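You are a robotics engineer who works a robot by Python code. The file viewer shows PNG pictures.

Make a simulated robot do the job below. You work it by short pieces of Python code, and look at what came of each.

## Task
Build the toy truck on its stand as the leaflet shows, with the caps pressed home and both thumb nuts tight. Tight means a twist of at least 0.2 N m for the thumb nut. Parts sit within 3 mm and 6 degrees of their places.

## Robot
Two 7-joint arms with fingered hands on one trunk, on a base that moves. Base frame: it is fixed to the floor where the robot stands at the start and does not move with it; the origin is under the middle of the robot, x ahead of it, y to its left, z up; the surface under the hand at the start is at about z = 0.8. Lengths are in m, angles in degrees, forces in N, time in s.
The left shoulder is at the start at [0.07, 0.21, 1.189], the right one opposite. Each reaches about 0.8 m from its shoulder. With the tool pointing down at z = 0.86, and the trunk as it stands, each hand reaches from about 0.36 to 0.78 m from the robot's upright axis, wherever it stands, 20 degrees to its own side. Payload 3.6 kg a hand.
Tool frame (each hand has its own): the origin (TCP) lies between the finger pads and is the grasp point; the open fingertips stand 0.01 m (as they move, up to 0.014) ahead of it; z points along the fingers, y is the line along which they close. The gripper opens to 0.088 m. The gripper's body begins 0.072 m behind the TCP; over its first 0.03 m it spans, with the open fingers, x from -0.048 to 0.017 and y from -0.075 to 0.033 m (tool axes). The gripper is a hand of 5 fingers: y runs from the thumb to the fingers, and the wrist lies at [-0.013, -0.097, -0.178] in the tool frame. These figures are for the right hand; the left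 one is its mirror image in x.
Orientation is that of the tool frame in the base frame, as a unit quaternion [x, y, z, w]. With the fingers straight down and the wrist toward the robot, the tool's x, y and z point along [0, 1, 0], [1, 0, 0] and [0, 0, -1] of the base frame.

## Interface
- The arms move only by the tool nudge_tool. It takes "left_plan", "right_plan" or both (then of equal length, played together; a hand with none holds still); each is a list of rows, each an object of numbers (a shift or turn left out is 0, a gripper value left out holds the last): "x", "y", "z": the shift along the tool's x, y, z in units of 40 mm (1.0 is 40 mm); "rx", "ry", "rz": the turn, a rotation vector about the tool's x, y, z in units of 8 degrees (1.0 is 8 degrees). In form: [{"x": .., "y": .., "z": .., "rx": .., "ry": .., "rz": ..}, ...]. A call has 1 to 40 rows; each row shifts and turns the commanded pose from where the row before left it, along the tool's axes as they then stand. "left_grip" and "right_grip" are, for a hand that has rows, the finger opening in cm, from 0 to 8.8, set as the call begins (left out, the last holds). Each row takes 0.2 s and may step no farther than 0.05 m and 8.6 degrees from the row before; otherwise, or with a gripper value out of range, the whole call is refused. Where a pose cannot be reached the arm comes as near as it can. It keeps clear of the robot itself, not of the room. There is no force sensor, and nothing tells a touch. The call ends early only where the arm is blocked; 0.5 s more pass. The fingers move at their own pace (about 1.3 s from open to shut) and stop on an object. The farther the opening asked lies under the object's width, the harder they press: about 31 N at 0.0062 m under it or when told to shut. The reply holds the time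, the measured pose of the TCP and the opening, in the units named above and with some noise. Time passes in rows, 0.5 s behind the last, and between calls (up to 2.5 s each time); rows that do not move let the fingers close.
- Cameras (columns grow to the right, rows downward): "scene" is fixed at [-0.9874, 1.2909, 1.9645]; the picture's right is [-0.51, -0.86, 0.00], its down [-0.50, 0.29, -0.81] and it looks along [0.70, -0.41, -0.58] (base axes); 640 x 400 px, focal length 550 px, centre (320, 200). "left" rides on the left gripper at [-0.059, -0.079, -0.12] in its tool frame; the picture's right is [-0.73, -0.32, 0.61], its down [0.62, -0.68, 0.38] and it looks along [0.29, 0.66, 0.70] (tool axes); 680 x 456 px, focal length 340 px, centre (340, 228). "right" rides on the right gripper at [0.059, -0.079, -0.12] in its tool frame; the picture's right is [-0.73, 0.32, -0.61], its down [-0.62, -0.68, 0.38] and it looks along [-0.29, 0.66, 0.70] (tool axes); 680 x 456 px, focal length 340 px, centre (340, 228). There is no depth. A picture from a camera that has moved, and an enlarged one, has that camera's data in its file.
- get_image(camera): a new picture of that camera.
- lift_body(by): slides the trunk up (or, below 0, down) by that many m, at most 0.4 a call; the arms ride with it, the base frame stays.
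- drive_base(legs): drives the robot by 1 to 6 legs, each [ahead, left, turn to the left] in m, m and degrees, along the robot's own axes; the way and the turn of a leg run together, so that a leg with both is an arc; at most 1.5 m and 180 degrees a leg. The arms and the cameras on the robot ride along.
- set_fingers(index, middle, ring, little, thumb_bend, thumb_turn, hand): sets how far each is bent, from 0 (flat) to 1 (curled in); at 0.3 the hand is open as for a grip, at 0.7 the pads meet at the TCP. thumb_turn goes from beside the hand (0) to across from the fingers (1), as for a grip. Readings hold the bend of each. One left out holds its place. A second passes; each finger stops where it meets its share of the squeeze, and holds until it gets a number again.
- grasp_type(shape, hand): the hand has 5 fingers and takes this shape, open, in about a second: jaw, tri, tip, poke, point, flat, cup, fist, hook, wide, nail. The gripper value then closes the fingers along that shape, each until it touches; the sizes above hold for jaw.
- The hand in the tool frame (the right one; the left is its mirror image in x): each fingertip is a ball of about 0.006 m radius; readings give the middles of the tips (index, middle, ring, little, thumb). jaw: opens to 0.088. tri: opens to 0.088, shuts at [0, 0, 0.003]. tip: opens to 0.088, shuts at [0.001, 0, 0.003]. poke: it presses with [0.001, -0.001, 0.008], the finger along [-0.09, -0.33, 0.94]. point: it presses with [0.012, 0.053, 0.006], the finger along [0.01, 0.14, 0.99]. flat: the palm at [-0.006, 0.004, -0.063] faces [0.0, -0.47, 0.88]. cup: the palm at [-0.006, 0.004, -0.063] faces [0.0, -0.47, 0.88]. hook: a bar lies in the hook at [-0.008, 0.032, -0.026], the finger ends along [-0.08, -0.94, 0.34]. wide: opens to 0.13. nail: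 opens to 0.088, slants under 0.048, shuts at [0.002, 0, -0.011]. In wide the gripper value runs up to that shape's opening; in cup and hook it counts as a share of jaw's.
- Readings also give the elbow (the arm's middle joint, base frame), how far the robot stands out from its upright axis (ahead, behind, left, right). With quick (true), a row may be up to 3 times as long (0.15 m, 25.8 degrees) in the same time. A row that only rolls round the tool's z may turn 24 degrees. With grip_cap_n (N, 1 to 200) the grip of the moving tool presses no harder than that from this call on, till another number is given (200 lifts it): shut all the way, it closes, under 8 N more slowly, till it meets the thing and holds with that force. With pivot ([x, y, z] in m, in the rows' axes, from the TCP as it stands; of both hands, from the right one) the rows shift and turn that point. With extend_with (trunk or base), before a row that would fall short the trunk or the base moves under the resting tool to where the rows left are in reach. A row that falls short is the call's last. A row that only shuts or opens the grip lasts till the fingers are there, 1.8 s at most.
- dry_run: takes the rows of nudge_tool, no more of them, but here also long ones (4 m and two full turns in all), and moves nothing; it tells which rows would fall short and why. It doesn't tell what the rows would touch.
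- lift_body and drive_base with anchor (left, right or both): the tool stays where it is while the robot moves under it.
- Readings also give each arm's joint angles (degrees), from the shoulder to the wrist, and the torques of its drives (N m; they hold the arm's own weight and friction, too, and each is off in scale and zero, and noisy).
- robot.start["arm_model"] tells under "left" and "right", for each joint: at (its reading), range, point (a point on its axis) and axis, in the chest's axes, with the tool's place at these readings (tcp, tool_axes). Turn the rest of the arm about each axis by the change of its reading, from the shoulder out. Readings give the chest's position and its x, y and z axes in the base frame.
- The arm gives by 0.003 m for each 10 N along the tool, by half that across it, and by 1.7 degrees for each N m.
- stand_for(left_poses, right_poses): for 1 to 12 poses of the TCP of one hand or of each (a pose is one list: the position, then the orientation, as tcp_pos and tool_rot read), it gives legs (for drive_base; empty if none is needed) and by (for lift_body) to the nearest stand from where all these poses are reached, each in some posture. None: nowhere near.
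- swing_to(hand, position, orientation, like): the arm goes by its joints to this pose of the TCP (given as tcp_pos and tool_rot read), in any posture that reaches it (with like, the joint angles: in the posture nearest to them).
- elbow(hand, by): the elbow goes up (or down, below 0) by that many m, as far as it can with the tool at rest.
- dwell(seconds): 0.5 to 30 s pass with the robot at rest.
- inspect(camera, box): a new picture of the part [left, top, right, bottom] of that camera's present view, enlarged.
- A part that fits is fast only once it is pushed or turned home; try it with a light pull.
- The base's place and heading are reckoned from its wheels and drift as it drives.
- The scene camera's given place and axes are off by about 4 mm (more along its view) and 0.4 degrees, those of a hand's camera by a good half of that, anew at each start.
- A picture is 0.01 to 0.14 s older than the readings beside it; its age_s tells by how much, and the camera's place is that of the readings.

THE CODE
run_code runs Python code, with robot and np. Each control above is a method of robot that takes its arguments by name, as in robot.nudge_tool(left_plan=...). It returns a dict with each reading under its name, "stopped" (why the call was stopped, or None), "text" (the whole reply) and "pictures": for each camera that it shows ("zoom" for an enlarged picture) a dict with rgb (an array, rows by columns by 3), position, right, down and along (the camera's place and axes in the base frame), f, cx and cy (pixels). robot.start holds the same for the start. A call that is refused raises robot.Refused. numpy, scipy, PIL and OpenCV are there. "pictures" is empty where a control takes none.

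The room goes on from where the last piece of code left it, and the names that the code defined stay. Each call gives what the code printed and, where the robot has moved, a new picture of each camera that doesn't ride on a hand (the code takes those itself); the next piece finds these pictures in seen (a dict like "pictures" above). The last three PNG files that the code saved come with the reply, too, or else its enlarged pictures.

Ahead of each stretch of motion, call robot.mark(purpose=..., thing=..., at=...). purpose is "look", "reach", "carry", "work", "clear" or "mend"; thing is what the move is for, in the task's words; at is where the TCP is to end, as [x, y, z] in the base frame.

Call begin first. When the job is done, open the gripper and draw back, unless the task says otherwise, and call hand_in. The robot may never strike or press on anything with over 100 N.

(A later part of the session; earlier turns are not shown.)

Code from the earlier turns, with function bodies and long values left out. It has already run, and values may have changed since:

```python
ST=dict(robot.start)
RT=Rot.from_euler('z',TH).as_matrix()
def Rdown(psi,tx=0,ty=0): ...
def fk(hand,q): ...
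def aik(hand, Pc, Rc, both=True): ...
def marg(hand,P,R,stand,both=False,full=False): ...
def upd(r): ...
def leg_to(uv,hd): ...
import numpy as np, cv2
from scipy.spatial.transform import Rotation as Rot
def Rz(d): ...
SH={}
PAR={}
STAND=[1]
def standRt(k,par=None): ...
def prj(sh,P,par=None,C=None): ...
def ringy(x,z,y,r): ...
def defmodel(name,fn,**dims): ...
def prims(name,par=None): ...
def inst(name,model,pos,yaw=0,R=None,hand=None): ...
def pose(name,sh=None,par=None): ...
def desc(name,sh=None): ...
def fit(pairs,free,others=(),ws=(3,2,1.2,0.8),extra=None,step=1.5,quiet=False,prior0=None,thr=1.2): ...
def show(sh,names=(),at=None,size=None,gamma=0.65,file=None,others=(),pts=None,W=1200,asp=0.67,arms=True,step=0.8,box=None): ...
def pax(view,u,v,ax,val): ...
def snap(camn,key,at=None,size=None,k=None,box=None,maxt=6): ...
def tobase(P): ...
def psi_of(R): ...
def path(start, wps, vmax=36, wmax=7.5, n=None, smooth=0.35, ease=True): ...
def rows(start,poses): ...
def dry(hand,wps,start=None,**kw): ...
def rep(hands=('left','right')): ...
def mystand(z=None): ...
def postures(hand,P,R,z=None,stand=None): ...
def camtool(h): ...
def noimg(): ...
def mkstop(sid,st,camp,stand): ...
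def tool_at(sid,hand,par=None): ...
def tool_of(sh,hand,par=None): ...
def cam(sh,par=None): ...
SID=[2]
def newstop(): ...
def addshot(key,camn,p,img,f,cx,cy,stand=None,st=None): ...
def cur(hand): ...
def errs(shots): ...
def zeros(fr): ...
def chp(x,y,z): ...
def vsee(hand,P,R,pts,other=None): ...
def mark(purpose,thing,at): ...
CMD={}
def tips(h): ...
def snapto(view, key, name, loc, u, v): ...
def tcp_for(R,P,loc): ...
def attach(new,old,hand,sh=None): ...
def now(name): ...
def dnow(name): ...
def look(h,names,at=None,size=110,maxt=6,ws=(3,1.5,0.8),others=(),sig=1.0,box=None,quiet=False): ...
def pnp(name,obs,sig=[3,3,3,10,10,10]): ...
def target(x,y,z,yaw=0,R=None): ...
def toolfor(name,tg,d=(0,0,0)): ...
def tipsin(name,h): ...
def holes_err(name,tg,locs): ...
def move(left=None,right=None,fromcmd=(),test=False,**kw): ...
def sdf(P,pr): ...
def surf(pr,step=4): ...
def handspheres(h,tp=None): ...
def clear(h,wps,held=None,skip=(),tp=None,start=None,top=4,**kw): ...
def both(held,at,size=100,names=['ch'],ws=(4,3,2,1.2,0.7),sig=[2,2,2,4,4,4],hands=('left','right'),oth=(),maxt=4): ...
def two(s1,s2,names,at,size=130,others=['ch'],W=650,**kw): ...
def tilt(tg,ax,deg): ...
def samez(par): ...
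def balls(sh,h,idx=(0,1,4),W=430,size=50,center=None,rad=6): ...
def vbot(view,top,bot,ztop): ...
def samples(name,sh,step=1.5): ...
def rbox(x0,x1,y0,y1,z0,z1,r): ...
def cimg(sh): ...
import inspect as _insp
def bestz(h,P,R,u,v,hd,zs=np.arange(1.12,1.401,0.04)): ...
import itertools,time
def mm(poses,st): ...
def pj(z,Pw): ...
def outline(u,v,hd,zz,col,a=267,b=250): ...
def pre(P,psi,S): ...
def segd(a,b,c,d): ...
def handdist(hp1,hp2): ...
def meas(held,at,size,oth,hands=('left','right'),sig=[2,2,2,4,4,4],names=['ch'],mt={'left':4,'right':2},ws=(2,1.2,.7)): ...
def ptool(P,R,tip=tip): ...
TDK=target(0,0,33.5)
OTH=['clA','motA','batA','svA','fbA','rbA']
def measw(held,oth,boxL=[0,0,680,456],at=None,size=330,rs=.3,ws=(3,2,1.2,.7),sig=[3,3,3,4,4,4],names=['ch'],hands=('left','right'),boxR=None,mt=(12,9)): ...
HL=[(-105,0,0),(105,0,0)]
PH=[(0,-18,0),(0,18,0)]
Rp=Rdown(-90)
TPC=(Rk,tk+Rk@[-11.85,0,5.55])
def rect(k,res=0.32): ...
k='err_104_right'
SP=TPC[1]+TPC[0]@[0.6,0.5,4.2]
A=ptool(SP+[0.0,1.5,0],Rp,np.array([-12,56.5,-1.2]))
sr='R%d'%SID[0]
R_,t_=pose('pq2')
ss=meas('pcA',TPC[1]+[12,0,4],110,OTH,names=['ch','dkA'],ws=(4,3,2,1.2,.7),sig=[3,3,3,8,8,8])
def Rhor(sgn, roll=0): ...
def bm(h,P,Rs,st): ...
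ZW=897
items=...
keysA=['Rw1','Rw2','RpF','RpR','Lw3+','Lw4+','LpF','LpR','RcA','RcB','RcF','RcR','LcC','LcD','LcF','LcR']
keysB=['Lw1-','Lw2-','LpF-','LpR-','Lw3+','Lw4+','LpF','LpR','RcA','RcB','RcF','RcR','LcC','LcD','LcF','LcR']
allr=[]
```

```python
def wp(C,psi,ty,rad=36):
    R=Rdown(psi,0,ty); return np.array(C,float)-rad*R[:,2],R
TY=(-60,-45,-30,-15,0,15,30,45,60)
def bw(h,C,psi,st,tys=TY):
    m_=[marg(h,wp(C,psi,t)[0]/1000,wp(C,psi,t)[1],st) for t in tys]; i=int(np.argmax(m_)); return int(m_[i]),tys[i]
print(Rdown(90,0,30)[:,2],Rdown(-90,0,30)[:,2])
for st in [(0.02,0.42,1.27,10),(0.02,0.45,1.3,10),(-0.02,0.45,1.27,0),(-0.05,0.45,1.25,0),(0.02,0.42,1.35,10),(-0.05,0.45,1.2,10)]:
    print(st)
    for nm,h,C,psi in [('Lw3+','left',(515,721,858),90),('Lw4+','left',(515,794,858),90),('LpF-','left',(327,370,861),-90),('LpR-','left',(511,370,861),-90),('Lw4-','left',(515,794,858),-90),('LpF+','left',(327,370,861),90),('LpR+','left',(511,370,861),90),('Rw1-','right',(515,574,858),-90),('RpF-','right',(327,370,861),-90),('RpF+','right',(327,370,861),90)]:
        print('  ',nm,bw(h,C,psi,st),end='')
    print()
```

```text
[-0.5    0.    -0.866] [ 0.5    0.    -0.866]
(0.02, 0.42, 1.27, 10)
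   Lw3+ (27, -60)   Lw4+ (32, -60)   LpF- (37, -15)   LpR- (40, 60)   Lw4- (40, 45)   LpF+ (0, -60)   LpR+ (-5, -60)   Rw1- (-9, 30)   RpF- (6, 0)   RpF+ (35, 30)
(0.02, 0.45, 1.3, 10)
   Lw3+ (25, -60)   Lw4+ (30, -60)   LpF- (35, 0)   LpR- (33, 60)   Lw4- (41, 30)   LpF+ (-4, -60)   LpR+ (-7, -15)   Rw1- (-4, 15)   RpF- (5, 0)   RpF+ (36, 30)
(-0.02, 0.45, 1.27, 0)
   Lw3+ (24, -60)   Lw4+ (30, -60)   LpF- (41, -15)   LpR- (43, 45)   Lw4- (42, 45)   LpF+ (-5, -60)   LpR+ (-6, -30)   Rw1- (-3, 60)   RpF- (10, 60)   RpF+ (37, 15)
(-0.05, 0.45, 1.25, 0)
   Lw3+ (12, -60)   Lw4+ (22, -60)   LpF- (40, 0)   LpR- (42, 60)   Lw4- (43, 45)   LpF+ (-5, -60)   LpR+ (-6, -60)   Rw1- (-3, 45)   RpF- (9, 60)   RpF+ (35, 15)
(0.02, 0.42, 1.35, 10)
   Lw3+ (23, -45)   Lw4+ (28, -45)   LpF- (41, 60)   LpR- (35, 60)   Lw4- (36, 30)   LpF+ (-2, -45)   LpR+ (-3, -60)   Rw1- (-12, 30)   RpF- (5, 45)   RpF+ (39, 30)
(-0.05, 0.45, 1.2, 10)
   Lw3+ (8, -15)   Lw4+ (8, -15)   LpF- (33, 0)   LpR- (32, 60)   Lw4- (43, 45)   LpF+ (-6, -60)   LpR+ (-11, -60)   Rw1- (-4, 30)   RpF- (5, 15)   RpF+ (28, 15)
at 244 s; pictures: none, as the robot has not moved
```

```python
items2={k:items[k] for k in ['Rw1','Rw2','RpF','RpR','RcA','RcB','RcF','RcR','LcC','LcD','LcF','LcR']}
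for nm,C,psi,ty in [('Lw3',(515,721,858),90,-40),('Lw4',(515,794,858),90,-40),('LpF',(327,370,861),-90,20),('LpR',(511,370,861),-90,30)]:
    P_,R_=wp(C,psi,ty); items2[nm]=('left',P_,[R_])
later={'Rbody':('right',(335,-140,880),[Rdown(0)]),'RbodyP':('right',(425,262,1010),[Rdown(90)]),'Rn1':('right',(769,21,815),[Rdown(p) for p in (0,20,45)]),'Ln2':('left',(729,627,815),[Rdown(p) for p in (-40,-20,0,20)]),
'Lroll':('left',(639,662,880),[Rdown(0)]),'Lant':('left',(639,783,825),[Rdown(p) for p in (-30,0,30)])}
allr=[]
for u,v,hd,z in itertools.product((0.0,0.03,0.06),(0.38,0.41,0.44,0.47),(0,5,10,15,20),(1.22,1.27,1.32)):
    allr.append(((u,v,hd,z),{k:bm(*it,(u,v,z,hd)) for k,it in {**items2,**later}.items()}))
keys=list(items2); print(keys,list(later))
for st,m_ in sorted(allr,key=lambda r:-min(r[1][k] for k in keys))[:10]: print(st,[int(m_[k]) for k in keys],[int(m_[k]) for k in later])
print()
for st,m_ in sorted(allr,key=lambda r:-min(r[1].values()))[:10]: print(st,[int(m_[k]) for k in keys],[int(m_[k]) for k in later])
```

```text
['Rw1', 'Rw2', 'RpF', 'RpR', 'RcA', 'RcB', 'RcF', 'RcR', 'LcC', 'LcD', 'LcF', 'LcR', 'Lw3', 'Lw4', 'LpF', 'LpR'] ['Rbody', 'RbodyP', 'Rn1', 'Ln2', 'Lroll', 'Lant']
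(0.06, 0.41, 15, 1.32) [43, 29, 21, 37, 34, 19, 22, 23, 27, 48, 47, 35, 19, 23, 26, 34] [22, 11, -31, -51, 44, 35]
(0.06, 0.44, 15, 1.32) [46, 35, 25, 34, 39, 26, 20, 18, 23, 45, 49, 31, 18, 21, 29, 29] [22, 13, -42, -51, 41, 39]
(0.06, 0.38, 20, 1.32) [45, 31, 17, 41, 34, 19, 24, 26, 20, 41, 48, 33, 19, 25, 25, 33] [21, 8, -13, -69, 38, -9]
(0.06, 0.41, 20, 1.32) [46, 37, 19, 36, 39, 26, 20, 22, 17, 40, 49, 29, 18, 23, 28, 28] [20, 9, -23, -68, 36, -2]
(0.06, 0.44, 10, 1.32) [42, 28, 25, 32, 34, 20, 23, 18, 33, 53, 46, 37, 16, 22, 27, 34] [22, 16, -52, -35, 42, 46]
(0.03, 0.44, 10, 1.32) [39, 25, 29, 29, 33, 19, 22, 16, 24, 48, 50, 32, 16, 21, 30, 32] [26, 22, -75, -61, 44, 32]
(0.03, 0.41, 15, 1.27) [43, 30, 17, 32, 36, 22, 25, 24, 27, 47, 41, 37, 14, 18, 22, 33] [22, 13, -32, -55, 42, 35]
(0.06, 0.44, 5, 1.32) [35, 20, 27, 32, 29, 14, 24, 19, 42, 57, 44, 42, 17, 22, 24, 40] [26, 19, -62, -19, 42, 54]
(0.03, 0.38, 15, 1.27) [39, 23, 14, 37, 31, 16, 29, 28, 30, 49, 40, 40, 16, 19, 19, 38] [19, 12, -22, -56, 45, 29]
(0.03, 0.41, 20, 1.27) [46, 38, 17, 33, 41, 29, 22, 24, 15, 39, 44, 31, 14, 17, 25, 27] [18, 11, -23, -72, 34, -3]

(0.06, 0.38, 10, 1.22) [35, 20, 4, 33, 27, 13, 29, 32, 48, 51, 33, 51, -4, 3, 5, 33] [18, 7, 35, 32, 39, 51]
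(0.06, 0.38, 5, 1.22) [28, 12, 6, 30, 21, 6, 17, 33, 49, 52, 35, 47, -4, 1, 2, 29] [27, 11, 21, 45, 37, 49]
(0.06, 0.41, 10, 1.22) [40, 27, 8, 31, 32, 19, 25, 27, 47, 50, 35, 52, -4, 0, 9, 36] [25, 8, 26, 32, 36, 48]
(0.06, 0.41, 15, 1.22) [43, 34, 7, 29, 36, 26, 23, 28, 39, 49, 34, 46, -1, 0, 12, 36] [22, 5, 36, -7, 38, 48]
(0.06, 0.44, 15, 1.22) [41, 39, 11, 31, 39, 31, 20, 24, 36, 50, 32, 41, -1, 0, 15, 31] [27, 7, 24, -7, 35, 47]
(0.06, 0.44, 10, 1.22) [43, 32, 12, 25, 37, 25, 21, 23, 44, 48, 32, 47, -4, -2, 13, 36] [29, 10, -7, 29, 35, 48]
(0.06, 0.38, 15, 1.22) [41, 28, 3, 31, 32, 19, 28, 32, 42, 48, 32, 50, 0, 2, 8, 37] [18, 4, 44, -8, 38, 49]
(0.06, 0.41, 5, 1.22) [33, 19, 9, 28, 27, 13, 15, 29, 48, 52, 33, 48, -6, -2, 6, 32] [30, 12, -8, 43, 36, 49]
(0.06, 0.47, 15, 1.22) [42, 43, 16, 27, 34, 37, 15, 20, 32, 48, 32, 37, -1, -1, 20, 26] [31, 9, -10, -9, 35, 48]
(0.06, 0.38, 10, 1.27) [33, 18, 11, 37, 25, 10, 27, 31, 46, 54, 32, 51, 16, 20, 12, 39] [18, 9, -8, -12, 42, 51]
at 244 s; pictures: none, as the robot has not moved
```

```python
S3=(0.06,0.42,1.31,12)
def preR(P,R,S):
    u0,v0,z0,h0=mystand(); Rm=Rz(h0-S[3]); Pw=Rm@(np.array(P,float)-np.array(S[:3])*1000)+np.array([u0,v0,z0])*1000
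    Rs,ts=standRt(STAND[0]); return Rs@Pw+ts, Rs@Rm@R
PL,RL=preR((470,715,975),Rdown(5,-15),S3); PR,RR=preR((480,440,985),Rdown(85),S3); print(PL,psi_of(RL),PR,psi_of(RR),leg_to(S3[:2],S3[3]))
Rl,tl=cur('left')
wl=[(tl+[3,5,45],Rl),(PL,RL)]; wr=[(PR,RR)]
clear('left',wl,skip=['table']); clear('right',wr,skip=['table'])
print(move(left=wl,right=wr,test=True), handdist(('left',PL,RL),('right',PR,RR)))
# sweep of the hands during the drive
u0,v0,z0,h0=mystand()
for f in np.linspace(0,1,6):
    Rm=Rz(f*(S3[3]-h0)); b0=np.array([u0,v0,0])*1000; b=b0+f*(np.array([S3[0],S3[1],0])*1000-b0)
    print(round(f,1),(Rm@(PL-b0)+b).round(),(Rm@(PR-b0)+b).round(),end=' '); clear('left',[],start=(Rm@RL,Rm@(PL-b0)+b),top=2)
```

```text
[ 556.3306   46.0053 1065.7   ] -23.549430289468685 [ 433.6875 -200.3353 1075.7   ] 56.450569710531326 [-0.014447390137117854, 0.44333593424283063, 29.000000000000004]
clear: hand-pcA 23.7 @1/36 [-11.0, 50.0, 0.0]; hand-dkA 25.2 @1/36 [-11.0, 50.0, 0.0]; hand-clA 57.2 @1/36 [-11.0, 50.0, 0.0]; hand-batA 58.9 @1/36 [-11.0, 50.0, 0.0]
clear: 
n=12 left hand would fall short: row 12 (row 12: joint 5, 7 at its end (1 is at the shoulder); short by 0.015 m and 3.0 degrees; another posture of the arm reaches the last pose; with extend_with the robot looks for a place from which the rows are in reach)
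False 178.71904958583667
0.0 [ 556.   46. 1066.] [ 434. -200. 1076.] clear: 
0.2 [ 548.  184. 1066.] [ 451.  -73. 1076.] clear: 
0.4 [ 536.  321. 1066.] [ 465.   55. 1076.] clear: 
0.6 [ 518.  457. 1066.] [ 474.  185. 1076.] clear: 
0.8 [ 495.  590. 1066.] [ 479.  315. 1076.] clear: 
1.0 [ 468.  721. 1066.] [ 480.  446. 1076.] clear:
at 244 s; pictures: scene
```

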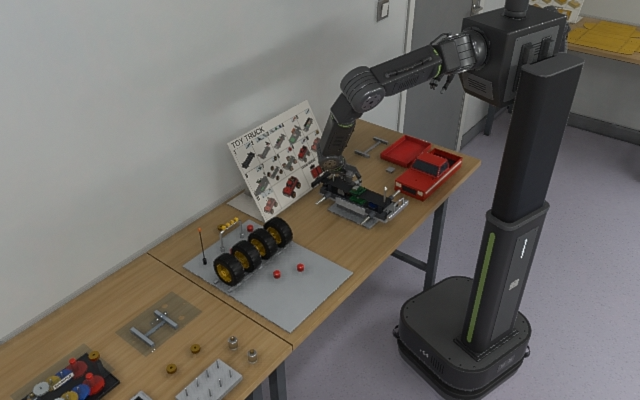

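```python
print(ST['left_joint angles'])
for nm,(P_,R_) in [('pre',(np.array([470,715,975.]),Rdown(5,-15))),('w4',wp((515,794,858),90,-40)),('w3',wp((515,721,858),90,-40)),('mid',(np.array([470,650,1000.]),Rdown(0,-35))),('pF',wp((327,370,861),-90,20)),('pR',wp((511,370,861),-90,30)),('cD',(np.array([602,693,820.]),Rdown(-30))),('cF',(np.array([327,390,861.]),Rhor(-1,0)))]:
    print(nm,postures('left',P_,R_,stand=S3))
print('now'); print(postures('left',tl,Rl)); print(postures('left',tl+[0,0,50],Rl))
```

```text
[59.6, 86.4, -121.7, 90.4, -20.5, 35.0, 48.3]
pre m17 q[86, 60, -127, 127, -1, -56, 104] el[300, 884, 1280]
w4 m22 q[-6, 0, 0, 104, -35, -58, 100] el[126, 629, 1002]
      m2 q[83, 34, -144, 104, 19, -77, -156] el[386, 790, 1254]
      m19 q[-6, 0, 0, 104, 145, 58, -80] el[126, 629, 1002]
      m2 q[83, 34, -144, 104, -161, 77, 24] el[386, 790, 1254]
w3 m16 q[-8, -6, -9, 105, -46, -61, 106] el[113, 593, 1004]
      m16 q[-8, -6, -9, 105, 134, 61, -74] el[113, 593, 1004]
mid m13 q[54, 58, -103, 131, -32, -66, 102] el[275, 876, 1197]
      m5 q[-19, -17, 5, 131, -158, 46, 142] el[58, 542, 1023]
      m13 q[54, 58, -103, 131, 148, 66, -78] el[275, 876, 1197]
pF m24 q[63, 12, -121, 120, 11, -49, 30] el[394, 671, 1160]
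      m2 q[22, 21, -82, 120, -162, 60, 160] el[245, 713, 1037]
pR m36 q[48, 13, -89, 93, 33, -39, -23] el[354, 673, 1105]
      m17 q[43, 13, -84, 93, -147, 42, 152] el[340, 672, 1090]
      m4 q[69, 9, -115, 93, -157, 28, -167] el[410, 652, 1187]
cD m6 q[77, -17, 140, 57, -57, -45, -121] el[414, 560, 1219]
      m52 q[56, 30, -91, 57, 87, -24, -21] el[360, 758, 1152]
      m4 q[77, 20, -143, 57, -156, -7, -96] el[411, 718, 1224]
      m6 q[77, -17, 140, 57, 123, 45, 59] el[414, 560, 1219]
      m30 q[31, 16, -27, 57, -132, 51, 141] el[304, 700, 1066]
      m22 q[71, 26, -124, 57, -52, 10, 144] el[394, 741, 1200]
cF m43 q[38, 32, -100, 101, 79, -21, 128] el[296, 769, 1091]
      m43 q[38, 32, -100, 101, -101, 21, -52] el[296, 769, 1091]
now
m3 q[79, 26, 144, 89, -88, -78, 167] el[380, 343, 1327]
      m25 q[-40, 65, 5, 89, 113, -55, -104] el[61, 470, 1285]
      m26 q[-39, 77, -9, 89, 132, -44, -113] el[98, 489, 1327]
      m3 q[79, 26, 144, 89, 92, 78, -13] el[380, 343, 1327]
      m25 q[-40, 65, 5, 89, -67, 55, 76] el[61, 470, 1285]
      m44 q[36, 87, -96, 89, -23, 36, 50] el[146, 496, 1361]
      m6 q[162, 95, 141, 89, 148, -38, -123] el[129, 495, 1350]
      m6 q[162, 95, 141, 89, -32, 38, 57] el[129, 495, 1350]
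m5 q[92, 30, 141, 98, -97, -73, 165] el[380, 359, 1388]
      m16 q[-49, 60, 24, 98, 106, -63, -96] el[32, 464, 1288]
      m1 q[168, 84, 132, 98, 160, -36, -129] el[143, 499, 1409]
      m5 q[92, 30, 141, 98, 83, 73, -15] el[380, 359, 1388]
      m16 q[-49, 60, 24, 98, -74, 63, 84] el[32, 464, 1288]
      m1 q[168, 84, 132, 98, -20, 36, 51] el[143, 499, 1409]
      m17 q[78, 96, -129, 98, 142, -40, -116] el[108, 499, 1385]
      m5 q[-55, 112, -23, 98, -159, -36, -161] el[222, 480, 1439]
      m45 q[-12, 96, -48, 98, -20, 36, 51] el[143, 499, 1409]
at 244 s; pictures: none, as the robot has not moved
```

```python
PLh,RLh=wp((515,794,858),90,-40); PLh=PLh+[0,0,80]; PRh,RRh=wp((515,648,858),90,0); PRh=PRh+[0,0,75]
print(handdist(('left',PLh,RLh),('right',PRh,RRh)),handdist(('left',PLh-[0,0,80],RLh),('right',PRh-[0,0,75],RRh)))
print(postures('right',PRh,RRh,stand=S3)); print(postures('left',PLh,RLh,stand=S3))
PL,RL=preR(PLh,RLh,S3); PR,RR=preR(PRh,RRh,S3); print(PL,psi_of(RL),PR,psi_of(RR))
cands={'a':[(tl+[3,-10,50],Rl),(np.array([500,170,1010.]),Rdown(-85,0,15)),(np.array([560,130,1040.]),Rdown(-15,-25)),(PL,RL)],
'b':[(tl+[3,-10,50],Rl),(np.array([480,120,1000.]),Rdown(-80,10,0)),(np.array([560,100,1030.]),Rdown(-15,-25)),(PL,RL)],
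'c':[(tl+[3,-10,50],Rl),(np.array([520,250,1020.]),Rdown(-70,15,20)),(np.array([580,160,1040.]),Rdown(-10,-20)),(PL,RL)]}
for k,w in cands.items(): print(k,end=' '); move(left=w,test=True,wmax=8)
```

```text
64.45189337700526 61.05034092736863
m31 q[67, 8, -88, 76, 77, -47, -14] el[412, 194, 1192]
      m14 q[50, 4, -62, 76, -122, 64, 158] el[373, 216, 1123]
      m14 q[94, -1, -129, 76, -57, 18, 157] el[435, 237, 1313]
m12 q[-3, -10, 6, 117, -33, -66, 81] el[143, 579, 1006]
      m12 q[-3, -10, 6, 117, 147, 66, -99] el[143, 579, 1006]
[ 613.2876  104.9522 1056.2776] 61.45056971053132 [ 563.8384  -34.3541 1059.7   ] 61.45056971053132
a n=27 left hand would fall short: row 18, 19, 20, 21, 22, 23, 24, 25, 26, 27 (row 18: the arm would meet the robot's body; short by 0.004 m and 4.0 degrees; another posture of the arm reaches the last pose; with extend_with the robot looks for a place from which the rows are in reach)
b n=28 left hand would fall short: row 18, 19, 20, 21, 22, 23, 24, 25, 26, 27, 28 (row 18: the arm would meet the robot's body; short by 0.003 m and 3.0 degrees; another posture of the arm reaches the last pose; with extend_with the robot looks for a place from which the rows are in reach)
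c n=26 left hand would fall short: row 16, 17, 18, 19, 20, 21, 22, 23, 24, 25, 26 (row 16: joint 5, 7 at its end (1 is at the shoulder); short by 0.004 m and 3.0 degrees; another posture of the arm reaches the last pose; with extend_with the robot looks for a place from which the rows are in reach)
at 244 s; pictures: scene
```

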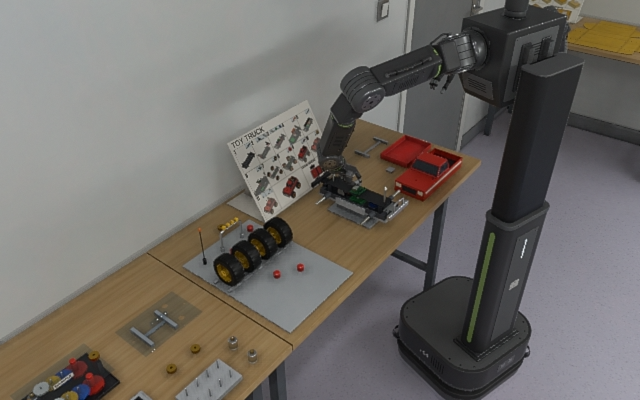

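```python
PRh,RRh=wp((515,574,858),90,0); PRh=PRh+[0,0,75]; PR,RR=preR(PRh,RRh,S3); print(PR)
import io,contextlib
def tryp(**kw):
    b=io.StringIO()
    with contextlib.redirect_stdout(b): ok=move(test=True,**kw)
    t=b.getvalue().strip(); i=t.find('(row'); return 'OK '+t[:5] if ok else t[:5]+' '+t[i:i+90]
for ty in (-40,-50,-30):
  PLh,RLh=wp((515,794,858),90,ty); PLh=PLh+[0,0,70]; PL,RL=preR(PLh,RLh,S3)
  for m1,m2 in [((500,170,1010),(560,130,1040)),((500,170,1000),(640,170,1020)),((500,200,1000),(620,250,1040)),((480,150,990),(600,100,1000))]:
    for tx in (-10,-30):
      w=[(tl+[3,-10,50],Rl),(np.array(m1,float),Rdown(-85,0,15)),(np.array(m2,float),Rdown(-15,tx)),(PL,RL)]
      print(ty,m1,m2,tx,tryp(left=w,right=[(PR,RR)],wmax=8))
```

```text
[ 528.4726  -99.3561 1059.7   ]
-40 (500, 170, 1010) (560, 130, 1040) -10 n=27  (row 17: joint 1, 2 at its end (1 is at the shoulder); short by 0.005 m and 7.0 degrees; a
-40 (500, 170, 1010) (560, 130, 1040) -30 n=27  (row 19: the arm would meet the robot's body; short by 0.006 m and 8.0 degrees; another po
-40 (500, 170, 1000) (640, 170, 1020) -10 n=27  (row 18: joint 5, 7 at its end (1 is at the shoulder); short by 0.007 m and 8.0 degrees; a
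-40 (500, 170, 1000) (640, 170, 1020) -30 n=27  (row 20: joint 5, 7 at its end (1 is at the shoulder); short by 0.008 m and 8.0 degrees; a
-40 (500, 200, 1000) (620, 250, 1040) -10 n=26  (row 19: joint 1, 7 at its end (1 is at the shoulder); short by 0.003 m and 2.0 degrees; a
-40 (500, 200, 1000) (620, 250, 1040) -30 OK n=26 
-40 (480, 150, 990) (600, 100, 1000) -10 n=27  (row 16: joint 5, 7 at its end (1 is at the shoulder); short by 0.007 m and 6.0 degrees; a
-40 (480, 150, 990) (600, 100, 1000) -30 n=27  (row 19: the arm would meet the robot's body; short by 0.005 m and 8.0 degrees; another po
-50 (500, 170, 1010) (560, 130, 1040) -10 n=28  (row 17: joint 1, 2 at its end (1 is at the shoulder); short by 0.004 m and 4.0 degrees; a
-50 (500, 170, 1010) (560, 130, 1040) -30 n=27  (row 19: the arm would meet the robot's body; short by 0.003 m and 4.0 degrees; another po
-50 (500, 170, 1000) (640, 170, 1020) -10 n=28  (row 19: joint 5, 7 at its end (1 is at the shoulder); short by 0.007 m and 7.0 degrees; a
-50 (500, 170, 1000) (640, 170, 1020) -30 n=27  (row 20: the arm would meet the robot's body; short by 0.003 m and 4.0 degrees; another po
-50 (500, 200, 1000) (620, 250, 1040) -10 n=27  (row 20: the arm would meet the robot's body; short by 0.005 m and 3.0 degrees; another po
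-50 (500, 200, 1000) (620, 250, 1040) -30 OK n=27 
-50 (480, 150, 990) (600, 100, 1000) -10 n=28  (row 16: joint 5, 7 at its end (1 is at the shoulder); short by 0.004 m and 4.0 degrees; a
-50 (480, 150, 990) (600, 100, 1000) -30 n=28  (row 20: the arm would meet the robot's body; short by 0.004 m and 8.0 degrees; another po
-30 (500, 170, 1010) (560, 130, 1040) -10 n=27  (row 17: joint 1, 2 at its end (1 is at the shoulder); short by 0.003 m and 4.0 degrees; a
-30 (500, 170, 1010) (560, 130, 1040) -30 n=27  (row 19: the arm would meet the robot's body; short by 0.007 m and 8.0 degrees; another po
-30 (500, 170, 1000) (640, 170, 1020) -10 n=27  (row 18: joint 5, 7 at its end (1 is at the shoulder); short by 0.008 m and 8.0 degrees; a
-30 (500, 170, 1000) (640, 170, 1020) -30 n=27  (row 19: the arm would meet the robot's body; short by 0.003 m and 3.0 degrees; another po
-30 (500, 200, 1000) (620, 250, 1040) -10 n=26  (row 20: joint 1, 7 at its end (1 is at the shoulder); short by 0.005 m and 2.0 degrees; a
-30 (500, 200, 1000) (620, 250, 1040) -30 OK n=26 
-30 (480, 150, 990) (600, 100, 1000) -10 n=27  (row 16: joint 5, 7 at its end (1 is at the shoulder); short by 0.005 m and 4.0 degrees; a
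-30 (480, 150, 990) (600, 100, 1000) -30 n=27  (row 18: the arm would meet the robot's body; short by 0.004 m and 4.0 degrees; another po
at 244 s; pictures: scene
```

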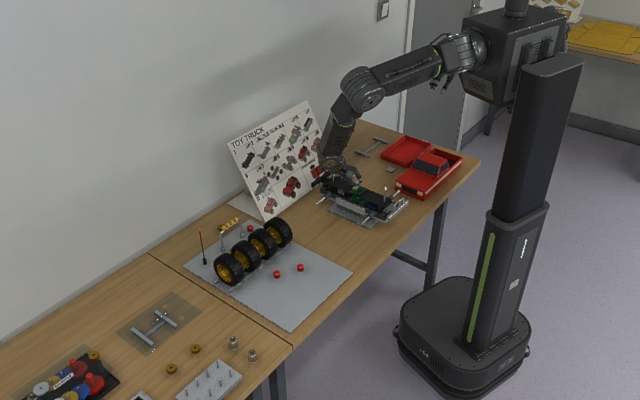

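```python
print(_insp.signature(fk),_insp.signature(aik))
AM=robot.start['arm_model']
def FK(h,q,st):
    m=AM[h]; R=np.eye(3); t=np.zeros(3); pts=[]
    for i in range(7):
        p=np.array(m['point'][i]); pts.append(R@p+t)
        Ri=Rot.from_rotvec(np.array(m['axis'][i])/np.linalg.norm(m['axis'][i])*np.radians(q[i]-m['at'][i])).as_matrix()
        t=R@(p-Ri@p)+t; R=R@Ri
    Rb=Rz(st[3]); o=np.array(st[:3]); W=lambda p:(Rb@p+o)*1000
    return Rb@R@np.array(m['tool_axes']).T, W(R@np.array(m['tcp'])+t), [W(p) for p in pts]
R_,t_,pts=FK('left',ST['left_joint angles'],mystand()); print(t_,cur('left')[1],np.abs(R_-cur('left')[0]).max())
q0=np.array([62,95,-122,98,-22,36,50.]); 
for q1 in ([-3,-10,6,117,-33,-66,81],[-3,-10,6,117,147,66,-99]):
  print(q1)
  for f in np.linspace(0,1,9):
    R_,t_,pts=FK('left',q0+f*(np.array(q1)-q0),mystand()); print(round(f,2),t_.round(),'psi %.0f'%psi_of(R_),R_[:,2].round(2),'el',pts[3].round(),'wr',pts[5].round())
```

```text
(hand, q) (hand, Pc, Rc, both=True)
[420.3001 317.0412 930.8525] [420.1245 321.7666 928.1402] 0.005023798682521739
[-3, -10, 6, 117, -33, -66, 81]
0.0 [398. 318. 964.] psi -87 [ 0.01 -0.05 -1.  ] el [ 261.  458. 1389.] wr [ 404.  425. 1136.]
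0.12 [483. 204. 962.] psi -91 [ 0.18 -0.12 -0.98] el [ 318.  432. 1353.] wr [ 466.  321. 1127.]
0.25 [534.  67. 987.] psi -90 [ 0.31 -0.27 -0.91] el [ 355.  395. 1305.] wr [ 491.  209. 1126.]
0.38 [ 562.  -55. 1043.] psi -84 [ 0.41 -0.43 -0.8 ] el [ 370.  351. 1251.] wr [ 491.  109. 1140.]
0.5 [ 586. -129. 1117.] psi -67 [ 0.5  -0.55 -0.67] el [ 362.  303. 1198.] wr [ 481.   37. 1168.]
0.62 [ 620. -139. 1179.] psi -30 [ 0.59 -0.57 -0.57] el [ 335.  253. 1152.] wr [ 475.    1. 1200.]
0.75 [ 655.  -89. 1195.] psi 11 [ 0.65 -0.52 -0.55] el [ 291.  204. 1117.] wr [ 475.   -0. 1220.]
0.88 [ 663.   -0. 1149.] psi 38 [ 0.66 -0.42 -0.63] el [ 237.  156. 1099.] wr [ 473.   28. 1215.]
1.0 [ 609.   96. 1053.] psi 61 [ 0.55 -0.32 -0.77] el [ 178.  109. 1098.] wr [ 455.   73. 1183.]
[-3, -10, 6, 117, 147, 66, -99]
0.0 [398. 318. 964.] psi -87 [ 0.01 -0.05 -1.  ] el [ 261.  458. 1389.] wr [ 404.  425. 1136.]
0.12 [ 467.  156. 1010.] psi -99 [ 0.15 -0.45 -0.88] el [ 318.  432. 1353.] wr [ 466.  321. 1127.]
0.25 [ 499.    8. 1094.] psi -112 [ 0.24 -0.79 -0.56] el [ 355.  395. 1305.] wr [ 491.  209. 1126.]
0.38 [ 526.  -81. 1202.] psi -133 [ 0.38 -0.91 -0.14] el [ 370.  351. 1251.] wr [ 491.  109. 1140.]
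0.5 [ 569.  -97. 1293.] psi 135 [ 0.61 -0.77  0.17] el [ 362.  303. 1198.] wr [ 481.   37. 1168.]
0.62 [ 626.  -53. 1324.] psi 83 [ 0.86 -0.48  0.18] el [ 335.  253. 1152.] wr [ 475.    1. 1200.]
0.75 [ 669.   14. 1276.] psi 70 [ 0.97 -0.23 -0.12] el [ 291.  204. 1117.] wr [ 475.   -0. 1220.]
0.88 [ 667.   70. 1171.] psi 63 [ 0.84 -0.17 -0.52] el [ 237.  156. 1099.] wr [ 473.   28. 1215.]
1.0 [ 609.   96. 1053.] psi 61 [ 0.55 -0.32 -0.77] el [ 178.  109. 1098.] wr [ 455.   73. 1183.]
at 244 s; pictures: none, as the robot has not moved
```

```python
for P_,R_ in [((530,800,985),Rdown(20,-30)),((540,820,985),Rdown(30,-25,-15)),((560,830,985),Rdown(45,-20,-25))]:
    PL,RL=preR(P_,R_,S3); print(PL.round(),round(psi_of(RL))); print('     ',postures('left',np.array(P_,float),R_,stand=S3))
    for m1 in [(500,200,1000),(520,220,1010),(490,170,1000)]:
        w=[(tl+[3,-10,50],Rl),(np.array(m1,float),Rdown(-85,0,15)),(PL,RL)]
        print('  ',m1,tryp(left=w,right=[(PR,RR)],wmax=8))
```

```text
[ 650.   92. 1076.] -9
      m29 q[5, 43, -25, 114, -12, -51, 60] el[174, 831, 1081]
   (500, 200, 1000) n=17  (row 16: the arm would meet the robot's body; short by 0.009 m and 4.0 degrees; another po
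   (520, 220, 1010) OK n=17 
   (490, 170, 1000) n=18  (row 17: the arm would meet the robot's body; short by 0.01 m and 4.0 degrees; another pos
[ 668.  105. 1076.] 1
      m0 q[99, -19, 146, 110, -3, -68, -124] el[424, 545, 1332]
      m33 q[34, 64, -63, 110, -8, -47, 101] el[228, 894, 1187]
   (500, 200, 1000) OK n=18 
   (520, 220, 1010) OK n=18 
   (490, 170, 1000) n=19  (row 19: joint 5, 7 at its end (1 is at the shoulder); short by 0.006 m and 2.0 degrees; a
[ 690.  104. 1076.] 16
      m0 q[99, -19, 146, 106, 0, -59, -111] el[423, 544, 1334]
      m30 q[8, 36, -15, 106, 0, -51, 69] el[190, 802, 1062]
   (500, 200, 1000) OK n=20 
   (520, 220, 1010) OK n=20 
   (490, 170, 1000) n=21  (row 19: joint 5, 7 at its end (1 is at the shoulder); short by 0.004 m and 2.0 degrees; a
at 244 s; pictures: scene
```

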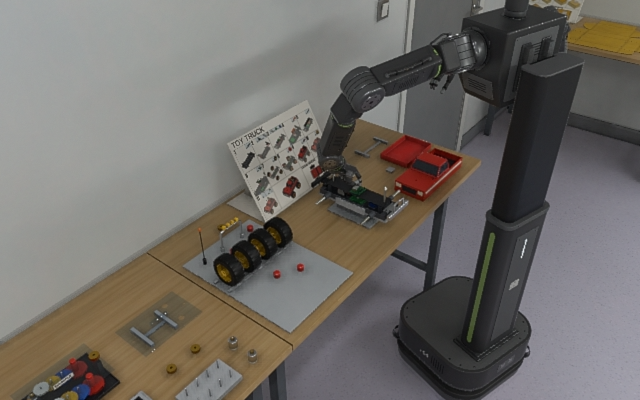

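```python
for q1 in ([34,64,-63,110,-8,-47,101],[8,36,-15,106,0,-51,69],[5,43,-25,114,-12,-51,60]):
  print(q1)
  for f in np.linspace(0,1,7):
    R_,t_,pts=FK('left',q0+f*(np.array(q1)-q0),mystand()); print(round(f,2),t_.round(),'psi %.0f'%psi_of(R_),R_[:,2].round(2),'el',pts[3].round(),'wr',pts[5].round(),end=' '); clear('left',[],start=(R_,t_),top=1)
```

```text
[34, 64, -63, 110, -8, -47, 101]
0.0 [398. 318. 964.] psi -87 [ 0.01 -0.05 -1.  ] el [ 261.  458. 1389.] wr [ 404.  425. 1136.] clear: hand-dkA 61.1 @1/1 [-11.0, 50.0, 0.0]
0.17 [469. 277. 966.] psi -77 [ 0.11 -0.02 -0.99] el [ 286.  449. 1377.] wr [ 441.  378. 1139.] clear: hand-pcA 68.3 @1/1 [-11.0, 50.0, 0.0]
0.33 [531. 231. 977.] psi -65 [ 0.19 -0.03 -0.98] el [ 308.  438. 1362.] wr [ 468.  329. 1143.] clear: hand-ch 84.2 @1/1 [7.0, 18.0, -24.0]
0.5 [581. 185. 997.] psi -53 [ 0.26 -0.06 -0.96] el [ 326.  426. 1344.] wr [ 487.  278. 1150.] clear: 
0.67 [ 620.  144. 1022.] psi -38 [ 0.32 -0.12 -0.94] el [ 339.  413. 1324.] wr [ 499.  231. 1160.] clear: hand-leaf 88.8 @1/1 [-11.0, 50.0, 0.0]
0.83 [ 649.  115. 1051.] psi -20 [ 0.37 -0.18 -0.91] el [ 348.  399. 1302.] wr [ 505.  189. 1173.] clear: hand-leaf 73.2 @1/1 [-11.0, 50.0, 0.0]
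1.0 [ 668.   99. 1077.] psi 1 [ 0.42 -0.24 -0.87] el [ 352.  385. 1278.] wr [ 507.  154. 1189.] clear: hand-leaf 66.8 @1/1 [-11.0, 50.0, 0.0]
[8, 36, -15, 106, 0, -51, 69]
0.0 [398. 318. 964.] psi -87 [ 0.01 -0.05 -1.  ] el [ 261.  458. 1389.] wr [ 404.  425. 1136.] clear: hand-dkA 61.1 @1/1 [-11.0, 50.0, 0.0]
0.17 [502. 235. 972.] psi -83 [ 0.2  -0.08 -0.98] el [ 305.  439. 1364.] wr [ 467.  346. 1138.] clear: hand-ch 78.3 @1/1 [22.0, 13.0, -25.0]
0.33 [578. 140. 999.] psi -75 [ 0.35 -0.15 -0.92] el [ 336.  416. 1327.] wr [ 503.  262. 1142.] clear: 
0.5 [ 631.   65. 1038.] psi -62 [ 0.45 -0.23 -0.87] el [ 350.  389. 1284.] wr [ 520.  189. 1154.] clear: 
0.67 [ 668.   30. 1077.] psi -40 [ 0.49 -0.27 -0.83] el [ 346.  361. 1238.] wr [ 527.  141. 1172.] clear: 
0.83 [ 691.   44. 1095.] psi -11 [ 0.48 -0.3  -0.83] el [ 326.  335. 1194.] wr [ 530.  124. 1188.] clear: hand-leaf 89.7 @1/1 [22.0, 13.0, -25.0]
1.0 [ 691.   99. 1080.] psi 16 [ 0.42 -0.31 -0.85] el [ 291.  309. 1155.] wr [ 528.  141. 1193.] clear: hand-leaf 46.1 @1/1 [-11.0, 50.0, 0.0]
[5, 43, -25, 114, -12, -51, 60]
0.0 [398. 318. 964.] psi -87 [ 0.01 -0.05 -1.  ] el [ 261.  458. 1389.] wr [ 404.  425. 1136.] clear: hand-dkA 61.1 @1/1 [-11.0, 50.0, 0.0]
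0.17 [482. 243. 965.] psi -86 [ 0.19 -0.06 -0.98] el [ 300.  442. 1367.] wr [ 453.  351. 1134.] clear: hand-ch 72.2 @1/1 [22.0, 13.0, -25.0]
0.33 [544. 156. 980.] psi -81 [ 0.35 -0.11 -0.93] el [ 327.  423. 1333.] wr [ 479.  272. 1133.] clear: 
0.5 [ 588.   81. 1010.] psi -72 [ 0.46 -0.16 -0.87] el [ 339.  401. 1293.] wr [ 488.  201. 1139.] clear: 
0.67 [ 619.   39. 1044.] psi -57 [ 0.53 -0.17 -0.83] el [ 335.  379. 1250.] wr [ 487.  149. 1152.] clear: 
0.83 [ 642.   40. 1070.] psi -35 [ 0.54 -0.13 -0.83] el [ 316.  358. 1209.] wr [ 484.  122. 1168.] clear: 
1.0 [ 649.   85. 1075.] psi -9 [ 0.49 -0.07 -0.87] el [ 283.  339. 1172.] wr [ 481.  123. 1181.] clear: hand-leaf 87.6 @1/1 [-11.0, 50.0, 0.0]
at 244 s; pictures: none, as the robot has not moved
```

```python
def quat_base(R):
    Rs,ts=standRt(STAND[0]); return [float(x) for x in Rot.from_matrix(RT@Rs.T@R).as_quat()]
def swing(h,P,R,like):
    r=upd(robot.swing_to(hand=h,position=tobase(P),orientation=quat_base(R),like=[float(x) for x in like])); newstop(); CMD[h]=(R,np.array(P,float)); rep((h,)); return r
PL,RL=preR((530,800,985),Rdown(20,-30),S3)
mark('reach','wheels',np.array([515,574,895.]))
move(left=[(tl+[5,0,50],Rl)],right=[(PR,RR)])
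swing('left',PL,RL,[5,43,-25,114,-12,-51,60])
print(handdist(('left',*cur('left')[::-1]),('right',*cur('right')[::-1])))
upd(robot.drive_base(legs=[leg_to(S3[:2],S3[3])])); print(mystand())
upd(robot.lift_body(by=float(S3[2]-ST['chest position'][2])))
STAND[0]=3; PAR['stand3']=PAR['stand2'].copy()*0; newstop(); rep(); print(mystand())
for h in ('left','right'): snap(h,'%s%d'%(h[0].upper(),SID[0]),box=[0,0,680,456],maxt=9)
Hh,Ww=SH['L%d'%SID[0]]['img'].shape[:2]
show('L%d'%SID[0],['w1','w2','w3','w4','capC','capD','nut2'],box=[0,0,Ww,Hh],W=1100,file='c',step=3); show('R%d'%SID[0],['w1','w2','w3','w4','capA','capB'],box=[0,0,Ww,Hh],W=1100,file='d',step=3)
```

```text
left rows 7 at [425.7 320.7 977.8] off [ 0.6 -1.  -0.4] deg [-0.03 -0.06  0.13] w 0.0 q [63.3, 94.6, -116.1, 98.2, -35.6, 39.0, 62.9]
right rows 7 at [ 528.3  -98.1 1060.8] off [-0.2  1.3  1.1] deg [ 0.04 -0.23  0.23] w 47.0 q [59.8, 21.6, -79.2, 90.6, 70.9, -52.8, -14.9]
stop 108 t 246.2 chest z 1.4012
left [ 649.2   91.5 1075.2] psi -8.3 z [ 0.4933 -0.0735 -0.8668] w 0.0 q [4.2, 43.3, -24.4, 115.0, -12.2, -51.1, 60.0]
t 249.0 chest z 1.4024
96.9176351551783
(np.float64(0.063693557265459), np.float64(0.4196920070276199), np.float64(1.4016), 11.3)
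left [535.9 796.1 984.6] psi 19.5 z [ 0.4686  0.1658 -0.8677] w 0.0 q [4.2, 43.2, -24.5, 114.6, -12.5, -50.8, 60.2]
right [518.1 570.5 968.3] psi 89.5 z [ 0.0026  0.0004 -1.    ] w 47.0 q [59.8, 21.6, -79.6, 90.3, 70.8, -52.4, -15.0]
t 253.6 chest z 1.3132
(np.float64(0.06233397367687562), np.float64(0.42195508733234943), np.float64(1.3132), 11.3)
at 254 s; pictures: scene, c.png, d.png
```

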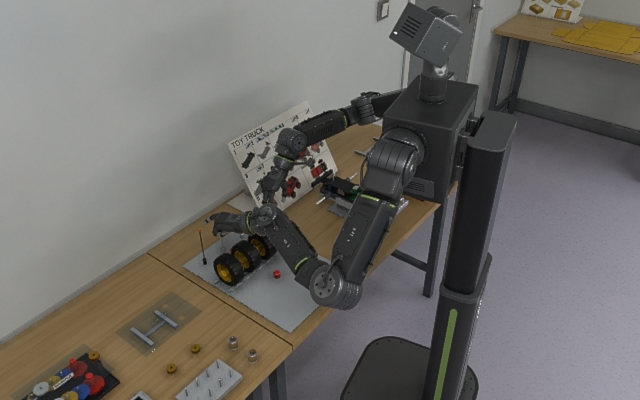

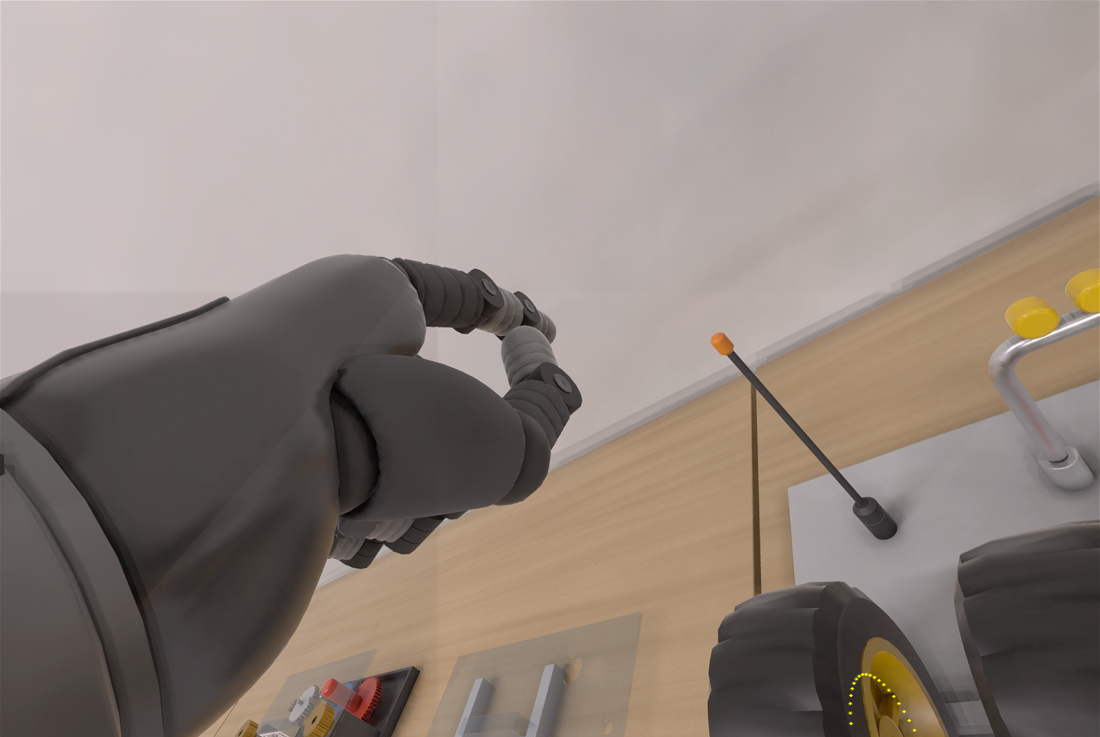

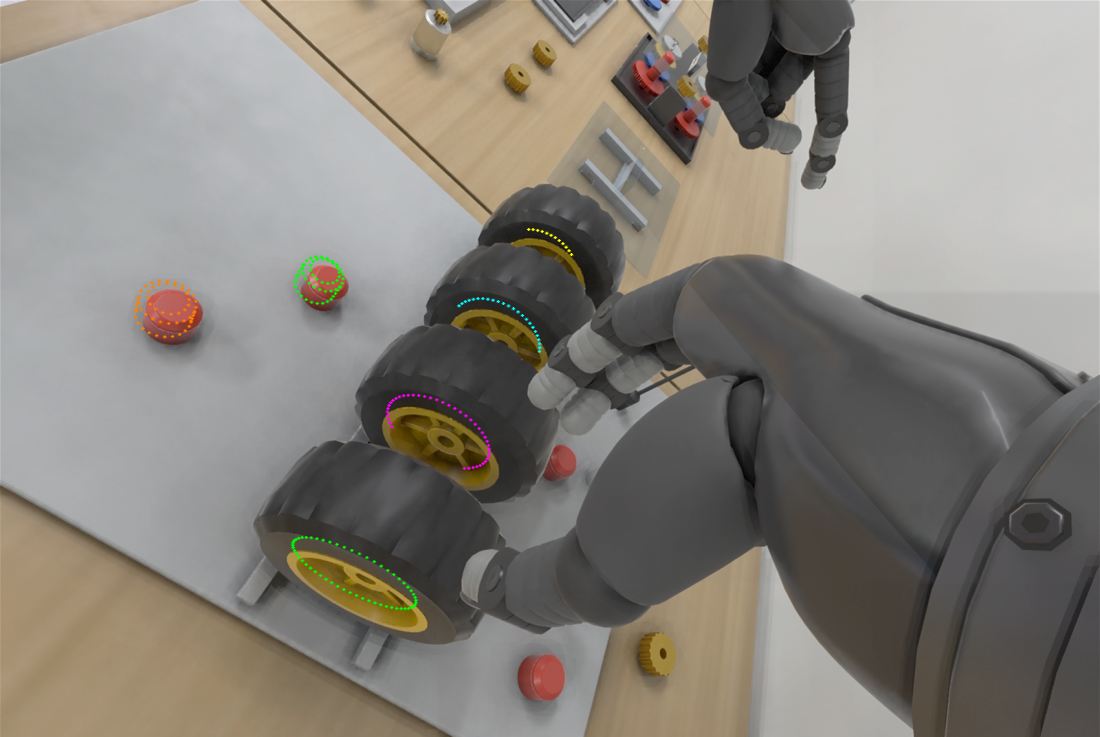

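```python
sR='R%d'%SID[0]; sL='L%d'%SID[0]
PAR['stand3'][:]=[0,4,0]
fit([('capA',sR),('capB',sR)],{'stand3':[5,5,.1]},ws=(5,4,3,2,1.2)); print(PAR['stand3'])
fit([(c,sR) for c in ('capA','capB','capC','nut2')],{'stand3':[5,5,.6]},ws=(3,2,1.2)); print(PAR['stand3'])
print(prims('wheel'),[desc(w) for w in ('w1','w2','w3','w4')])
snap('right',sR+'w',at=np.array([515,600,860.]),size=150,maxt=12)
show(sR+'w',[],at=np.array([510,590,860.]),size=190,W=1300,asp=.8,file='c')
show('R87',[],at=np.array([515,560,860.]),size=130,W=700,asp=1,file='d')
```

```text
capA/R110 n=118/119 med=0.16 in0.3=70%
  capB/R110 n=118/119 med=0.32 in0.3=44%
[-4.0937  1.5171  0.0905]
  capA/R110 n=119/119 med=0.17 in0.3=87%
  capB/R110 n=118/119 med=0.31 in0.3=45%
  capC/R110 n=91/119 med=0.81 in0.3=15%
  nut2/R110 n=26/39 med=0.79 in0.3=7%
[-2.8281  1.4651  0.2694]
[('ocyl', array([0., 0., 0.]), array([49., 49., 20.]), array([[ 1.,  0.,  0.],
       [ 0.,  0.,  1.],
       [ 0., -1.,  0.]])), ('ring', array([ 0., 20.,  0.]), array([27., 27.,  0.]), array([[ 1.,  0.,  0.],
       [ 0.,  0.,  1.],
       [ 0., -1.,  0.]])), ('ring', array([  0., -20.,   0.]), array([27., 27.,  0.]), array([[ 1.,  0.,  0.],
       [ 0.,  0.,  1.],
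       [ 0., -1.,  0.]])), ('ring', array([ 0., 20.,  0.]), array([9., 9., 0.]), array([[ 1.,  0.,  0.],
       [ 0.,  0.,  1.],
       [ 0., -1.,  0.]])), ('ring', array([ 0., 20.,  0.]), array([4.5, 4.5, 0. ]), array([[ 1.,  0.,  0.],
       [ 0.,  0.,  1.],
       [ 0., -1.,  0.]]))] ['w1: [515.6 574.  857.5]  rx 0.00 ry 0.00 yaw 0.00', 'w2: [515.6 648.  857.5]  rx 0.00 ry 0.00 yaw 0.00', 'w3: [515.6 721.4 857.5]  rx 0.00 ry 0.00 yaw 0.00', 'w4: [515.6 794.  857.5]  rx 0.00 ry 0.00 yaw 0.00']
at 254 s; pictures: c.png, d.png
```

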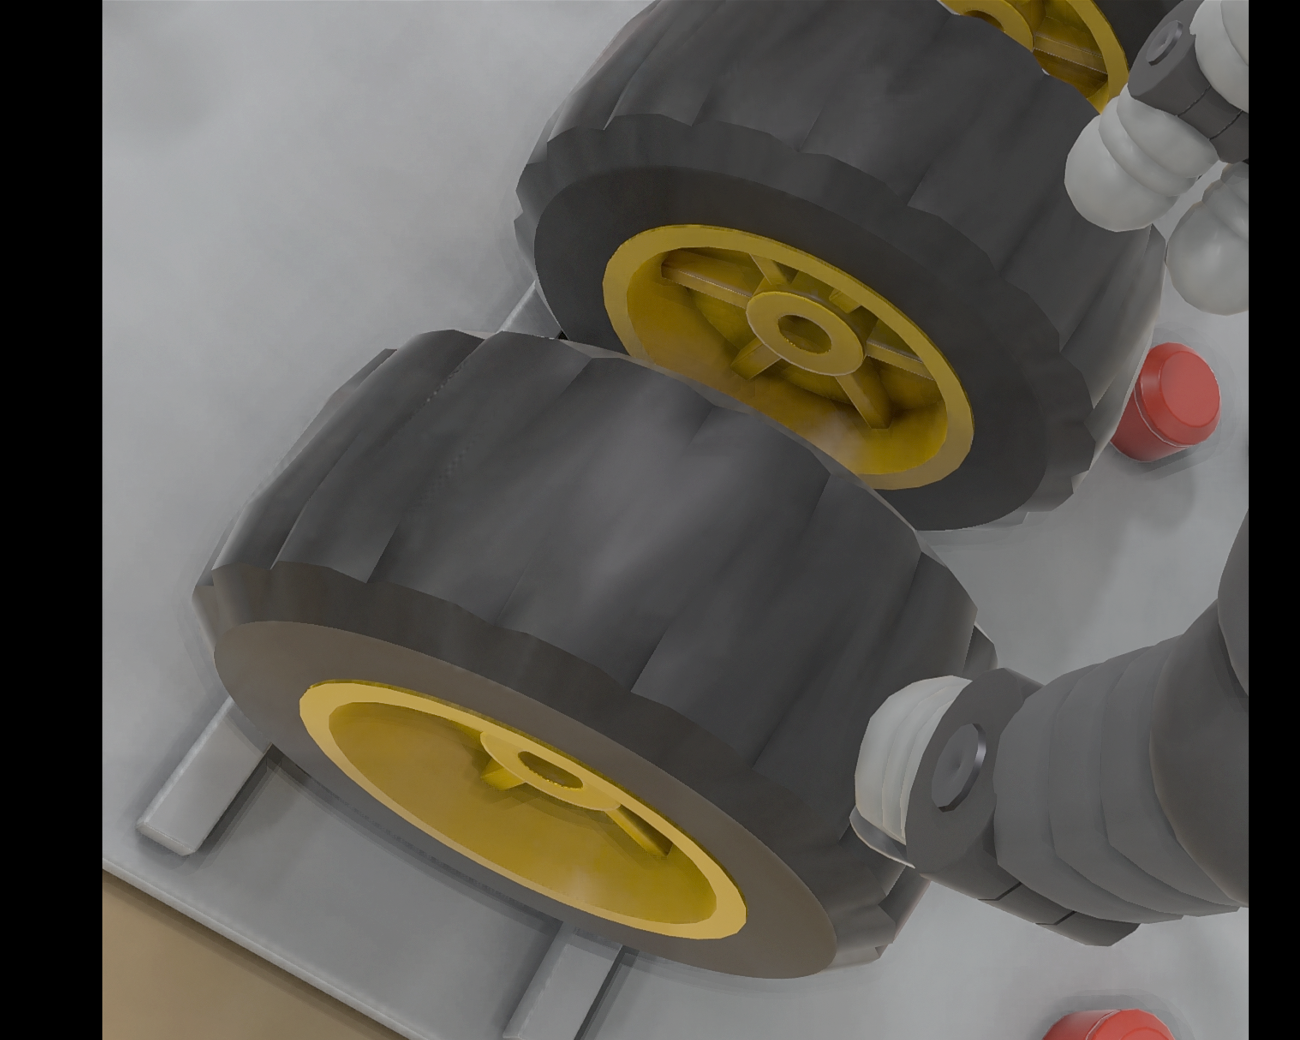

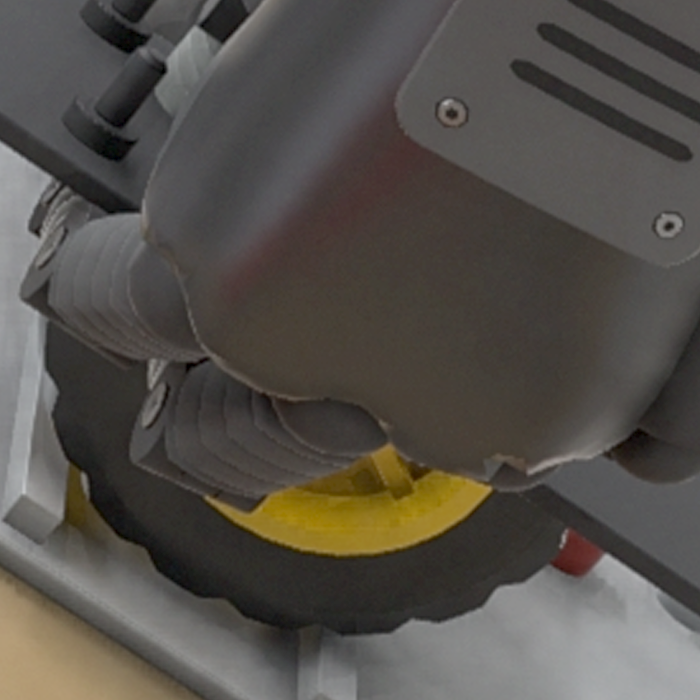

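```python
defmodel('wface',lambda d:[ringy(0,0,-20,d.rs),ringy(0,0,-20-d.e,d.r1),ringy(0,0,-20-d.e,d.r2),ringy(0,0,-20+d.d,d.r3),ringy(0,0,-20+d.d,d.r4)],rs=41,e=0.4,r1=28.5,r2=25,d=5,r3=9.5,r4=4.4)
sw=sR+'w'
# hand-picked start from the close picture: rim centres
for nm,uv in (('f1',(520,812)),('f2',(787,355))):
    P=pax('c',*uv,0,515.6); print(P)
    inst(nm,'wface',np.array(P)+[0,20,0])
show(sw,['f1','f2'],at=np.array([510,590,860.]),size=190,W=1100,asp=.8,file='c',step=2)
out=[]
for k in SH:
    try:
        if 'img' not in SH[k]: continue
        Pq=np.array([515,556,857.]); uv=prj(k,np.array([Pq]))[0]; h,w=SH[k]['img'].shape[:2]; C=cam(k)[1]; d=np.linalg.norm(C-Pq)
        if 20<uv[0]<w-20 and 20<uv[1]<h-20 and (Pq-C)@cam(k)[0][:,2]>0: out.append((round(float(SH[k]['f']/d),2),k,int(d),C.round().astype(int).tolist()))
    except Exception as e: pass
print(sorted(out,reverse=True)[:30])
```

```text
[515.6    551.0117 857.4128]
[515.6    624.1309 857.8828]
[(8.21, 'R110w', 248, [452, 493, 1089]), (3.42, 'R110', 248, [452, 493, 1089]), (3.22, 'L1b', 528, [253, 685, 1297]), (2.19, 'Rp2', 931, [306, -333, 1041]), (2.19, 'Rp1', 932, [306, -334, 1041]), (2.19, 'R84', 932, [307, -335, 1038]), (2.19, 'R81', 932, [305, -334, 1040]), (2.19, 'R77', 930, [305, -332, 1041]), (2.19, 'R74', 931, [306, -332, 1041]), (2.19, 'R73', 930, [306, -332, 1041]), (2.19, 'R72', 930, [306, -332, 1040]), (2.19, 'R67', 932, [307, -334, 1042]), (2.12, 'R99', 961, [307, -334, 1158]), (2.12, 'R98', 961, [307, -333, 1158]), (2.12, 'R92', 962, [307, -334, 1158]), (2.12, 'R90', 961, [307, -333, 1158]), (2.12, 'R89', 961, [307, -334, 1158]), (2.12, 'R88', 961, [307, -334, 1157]), (2.12, 'R87', 961, [307, -334, 1157]), (2.12, 'R86', 961, [307, -333, 1159]), (2.12, 'R107', 962, [306, -334, 1158]), (2.12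, 'R106', 963, [305, -335, 1158]), (2.12, 'R105w', 960, [307, -332, 1158]), (2.12, 'R105', 960, [307, -332, 1158]), (2.12, 'R104', 961, [305, -333, 1159]), (2.12, 'R103', 960, [307, -332, 1158]), (2.12, 'R100', 961, [307, -333, 1158]), (1.88, 'L88', 451, [353, 192, 1069]), (1.85, 'S8w', 1780, [-435, 1572, 1968]), (1.85, 'S55', 1780, [-435, 1572, 1968])]
at 254 s; pictures: c.png
```

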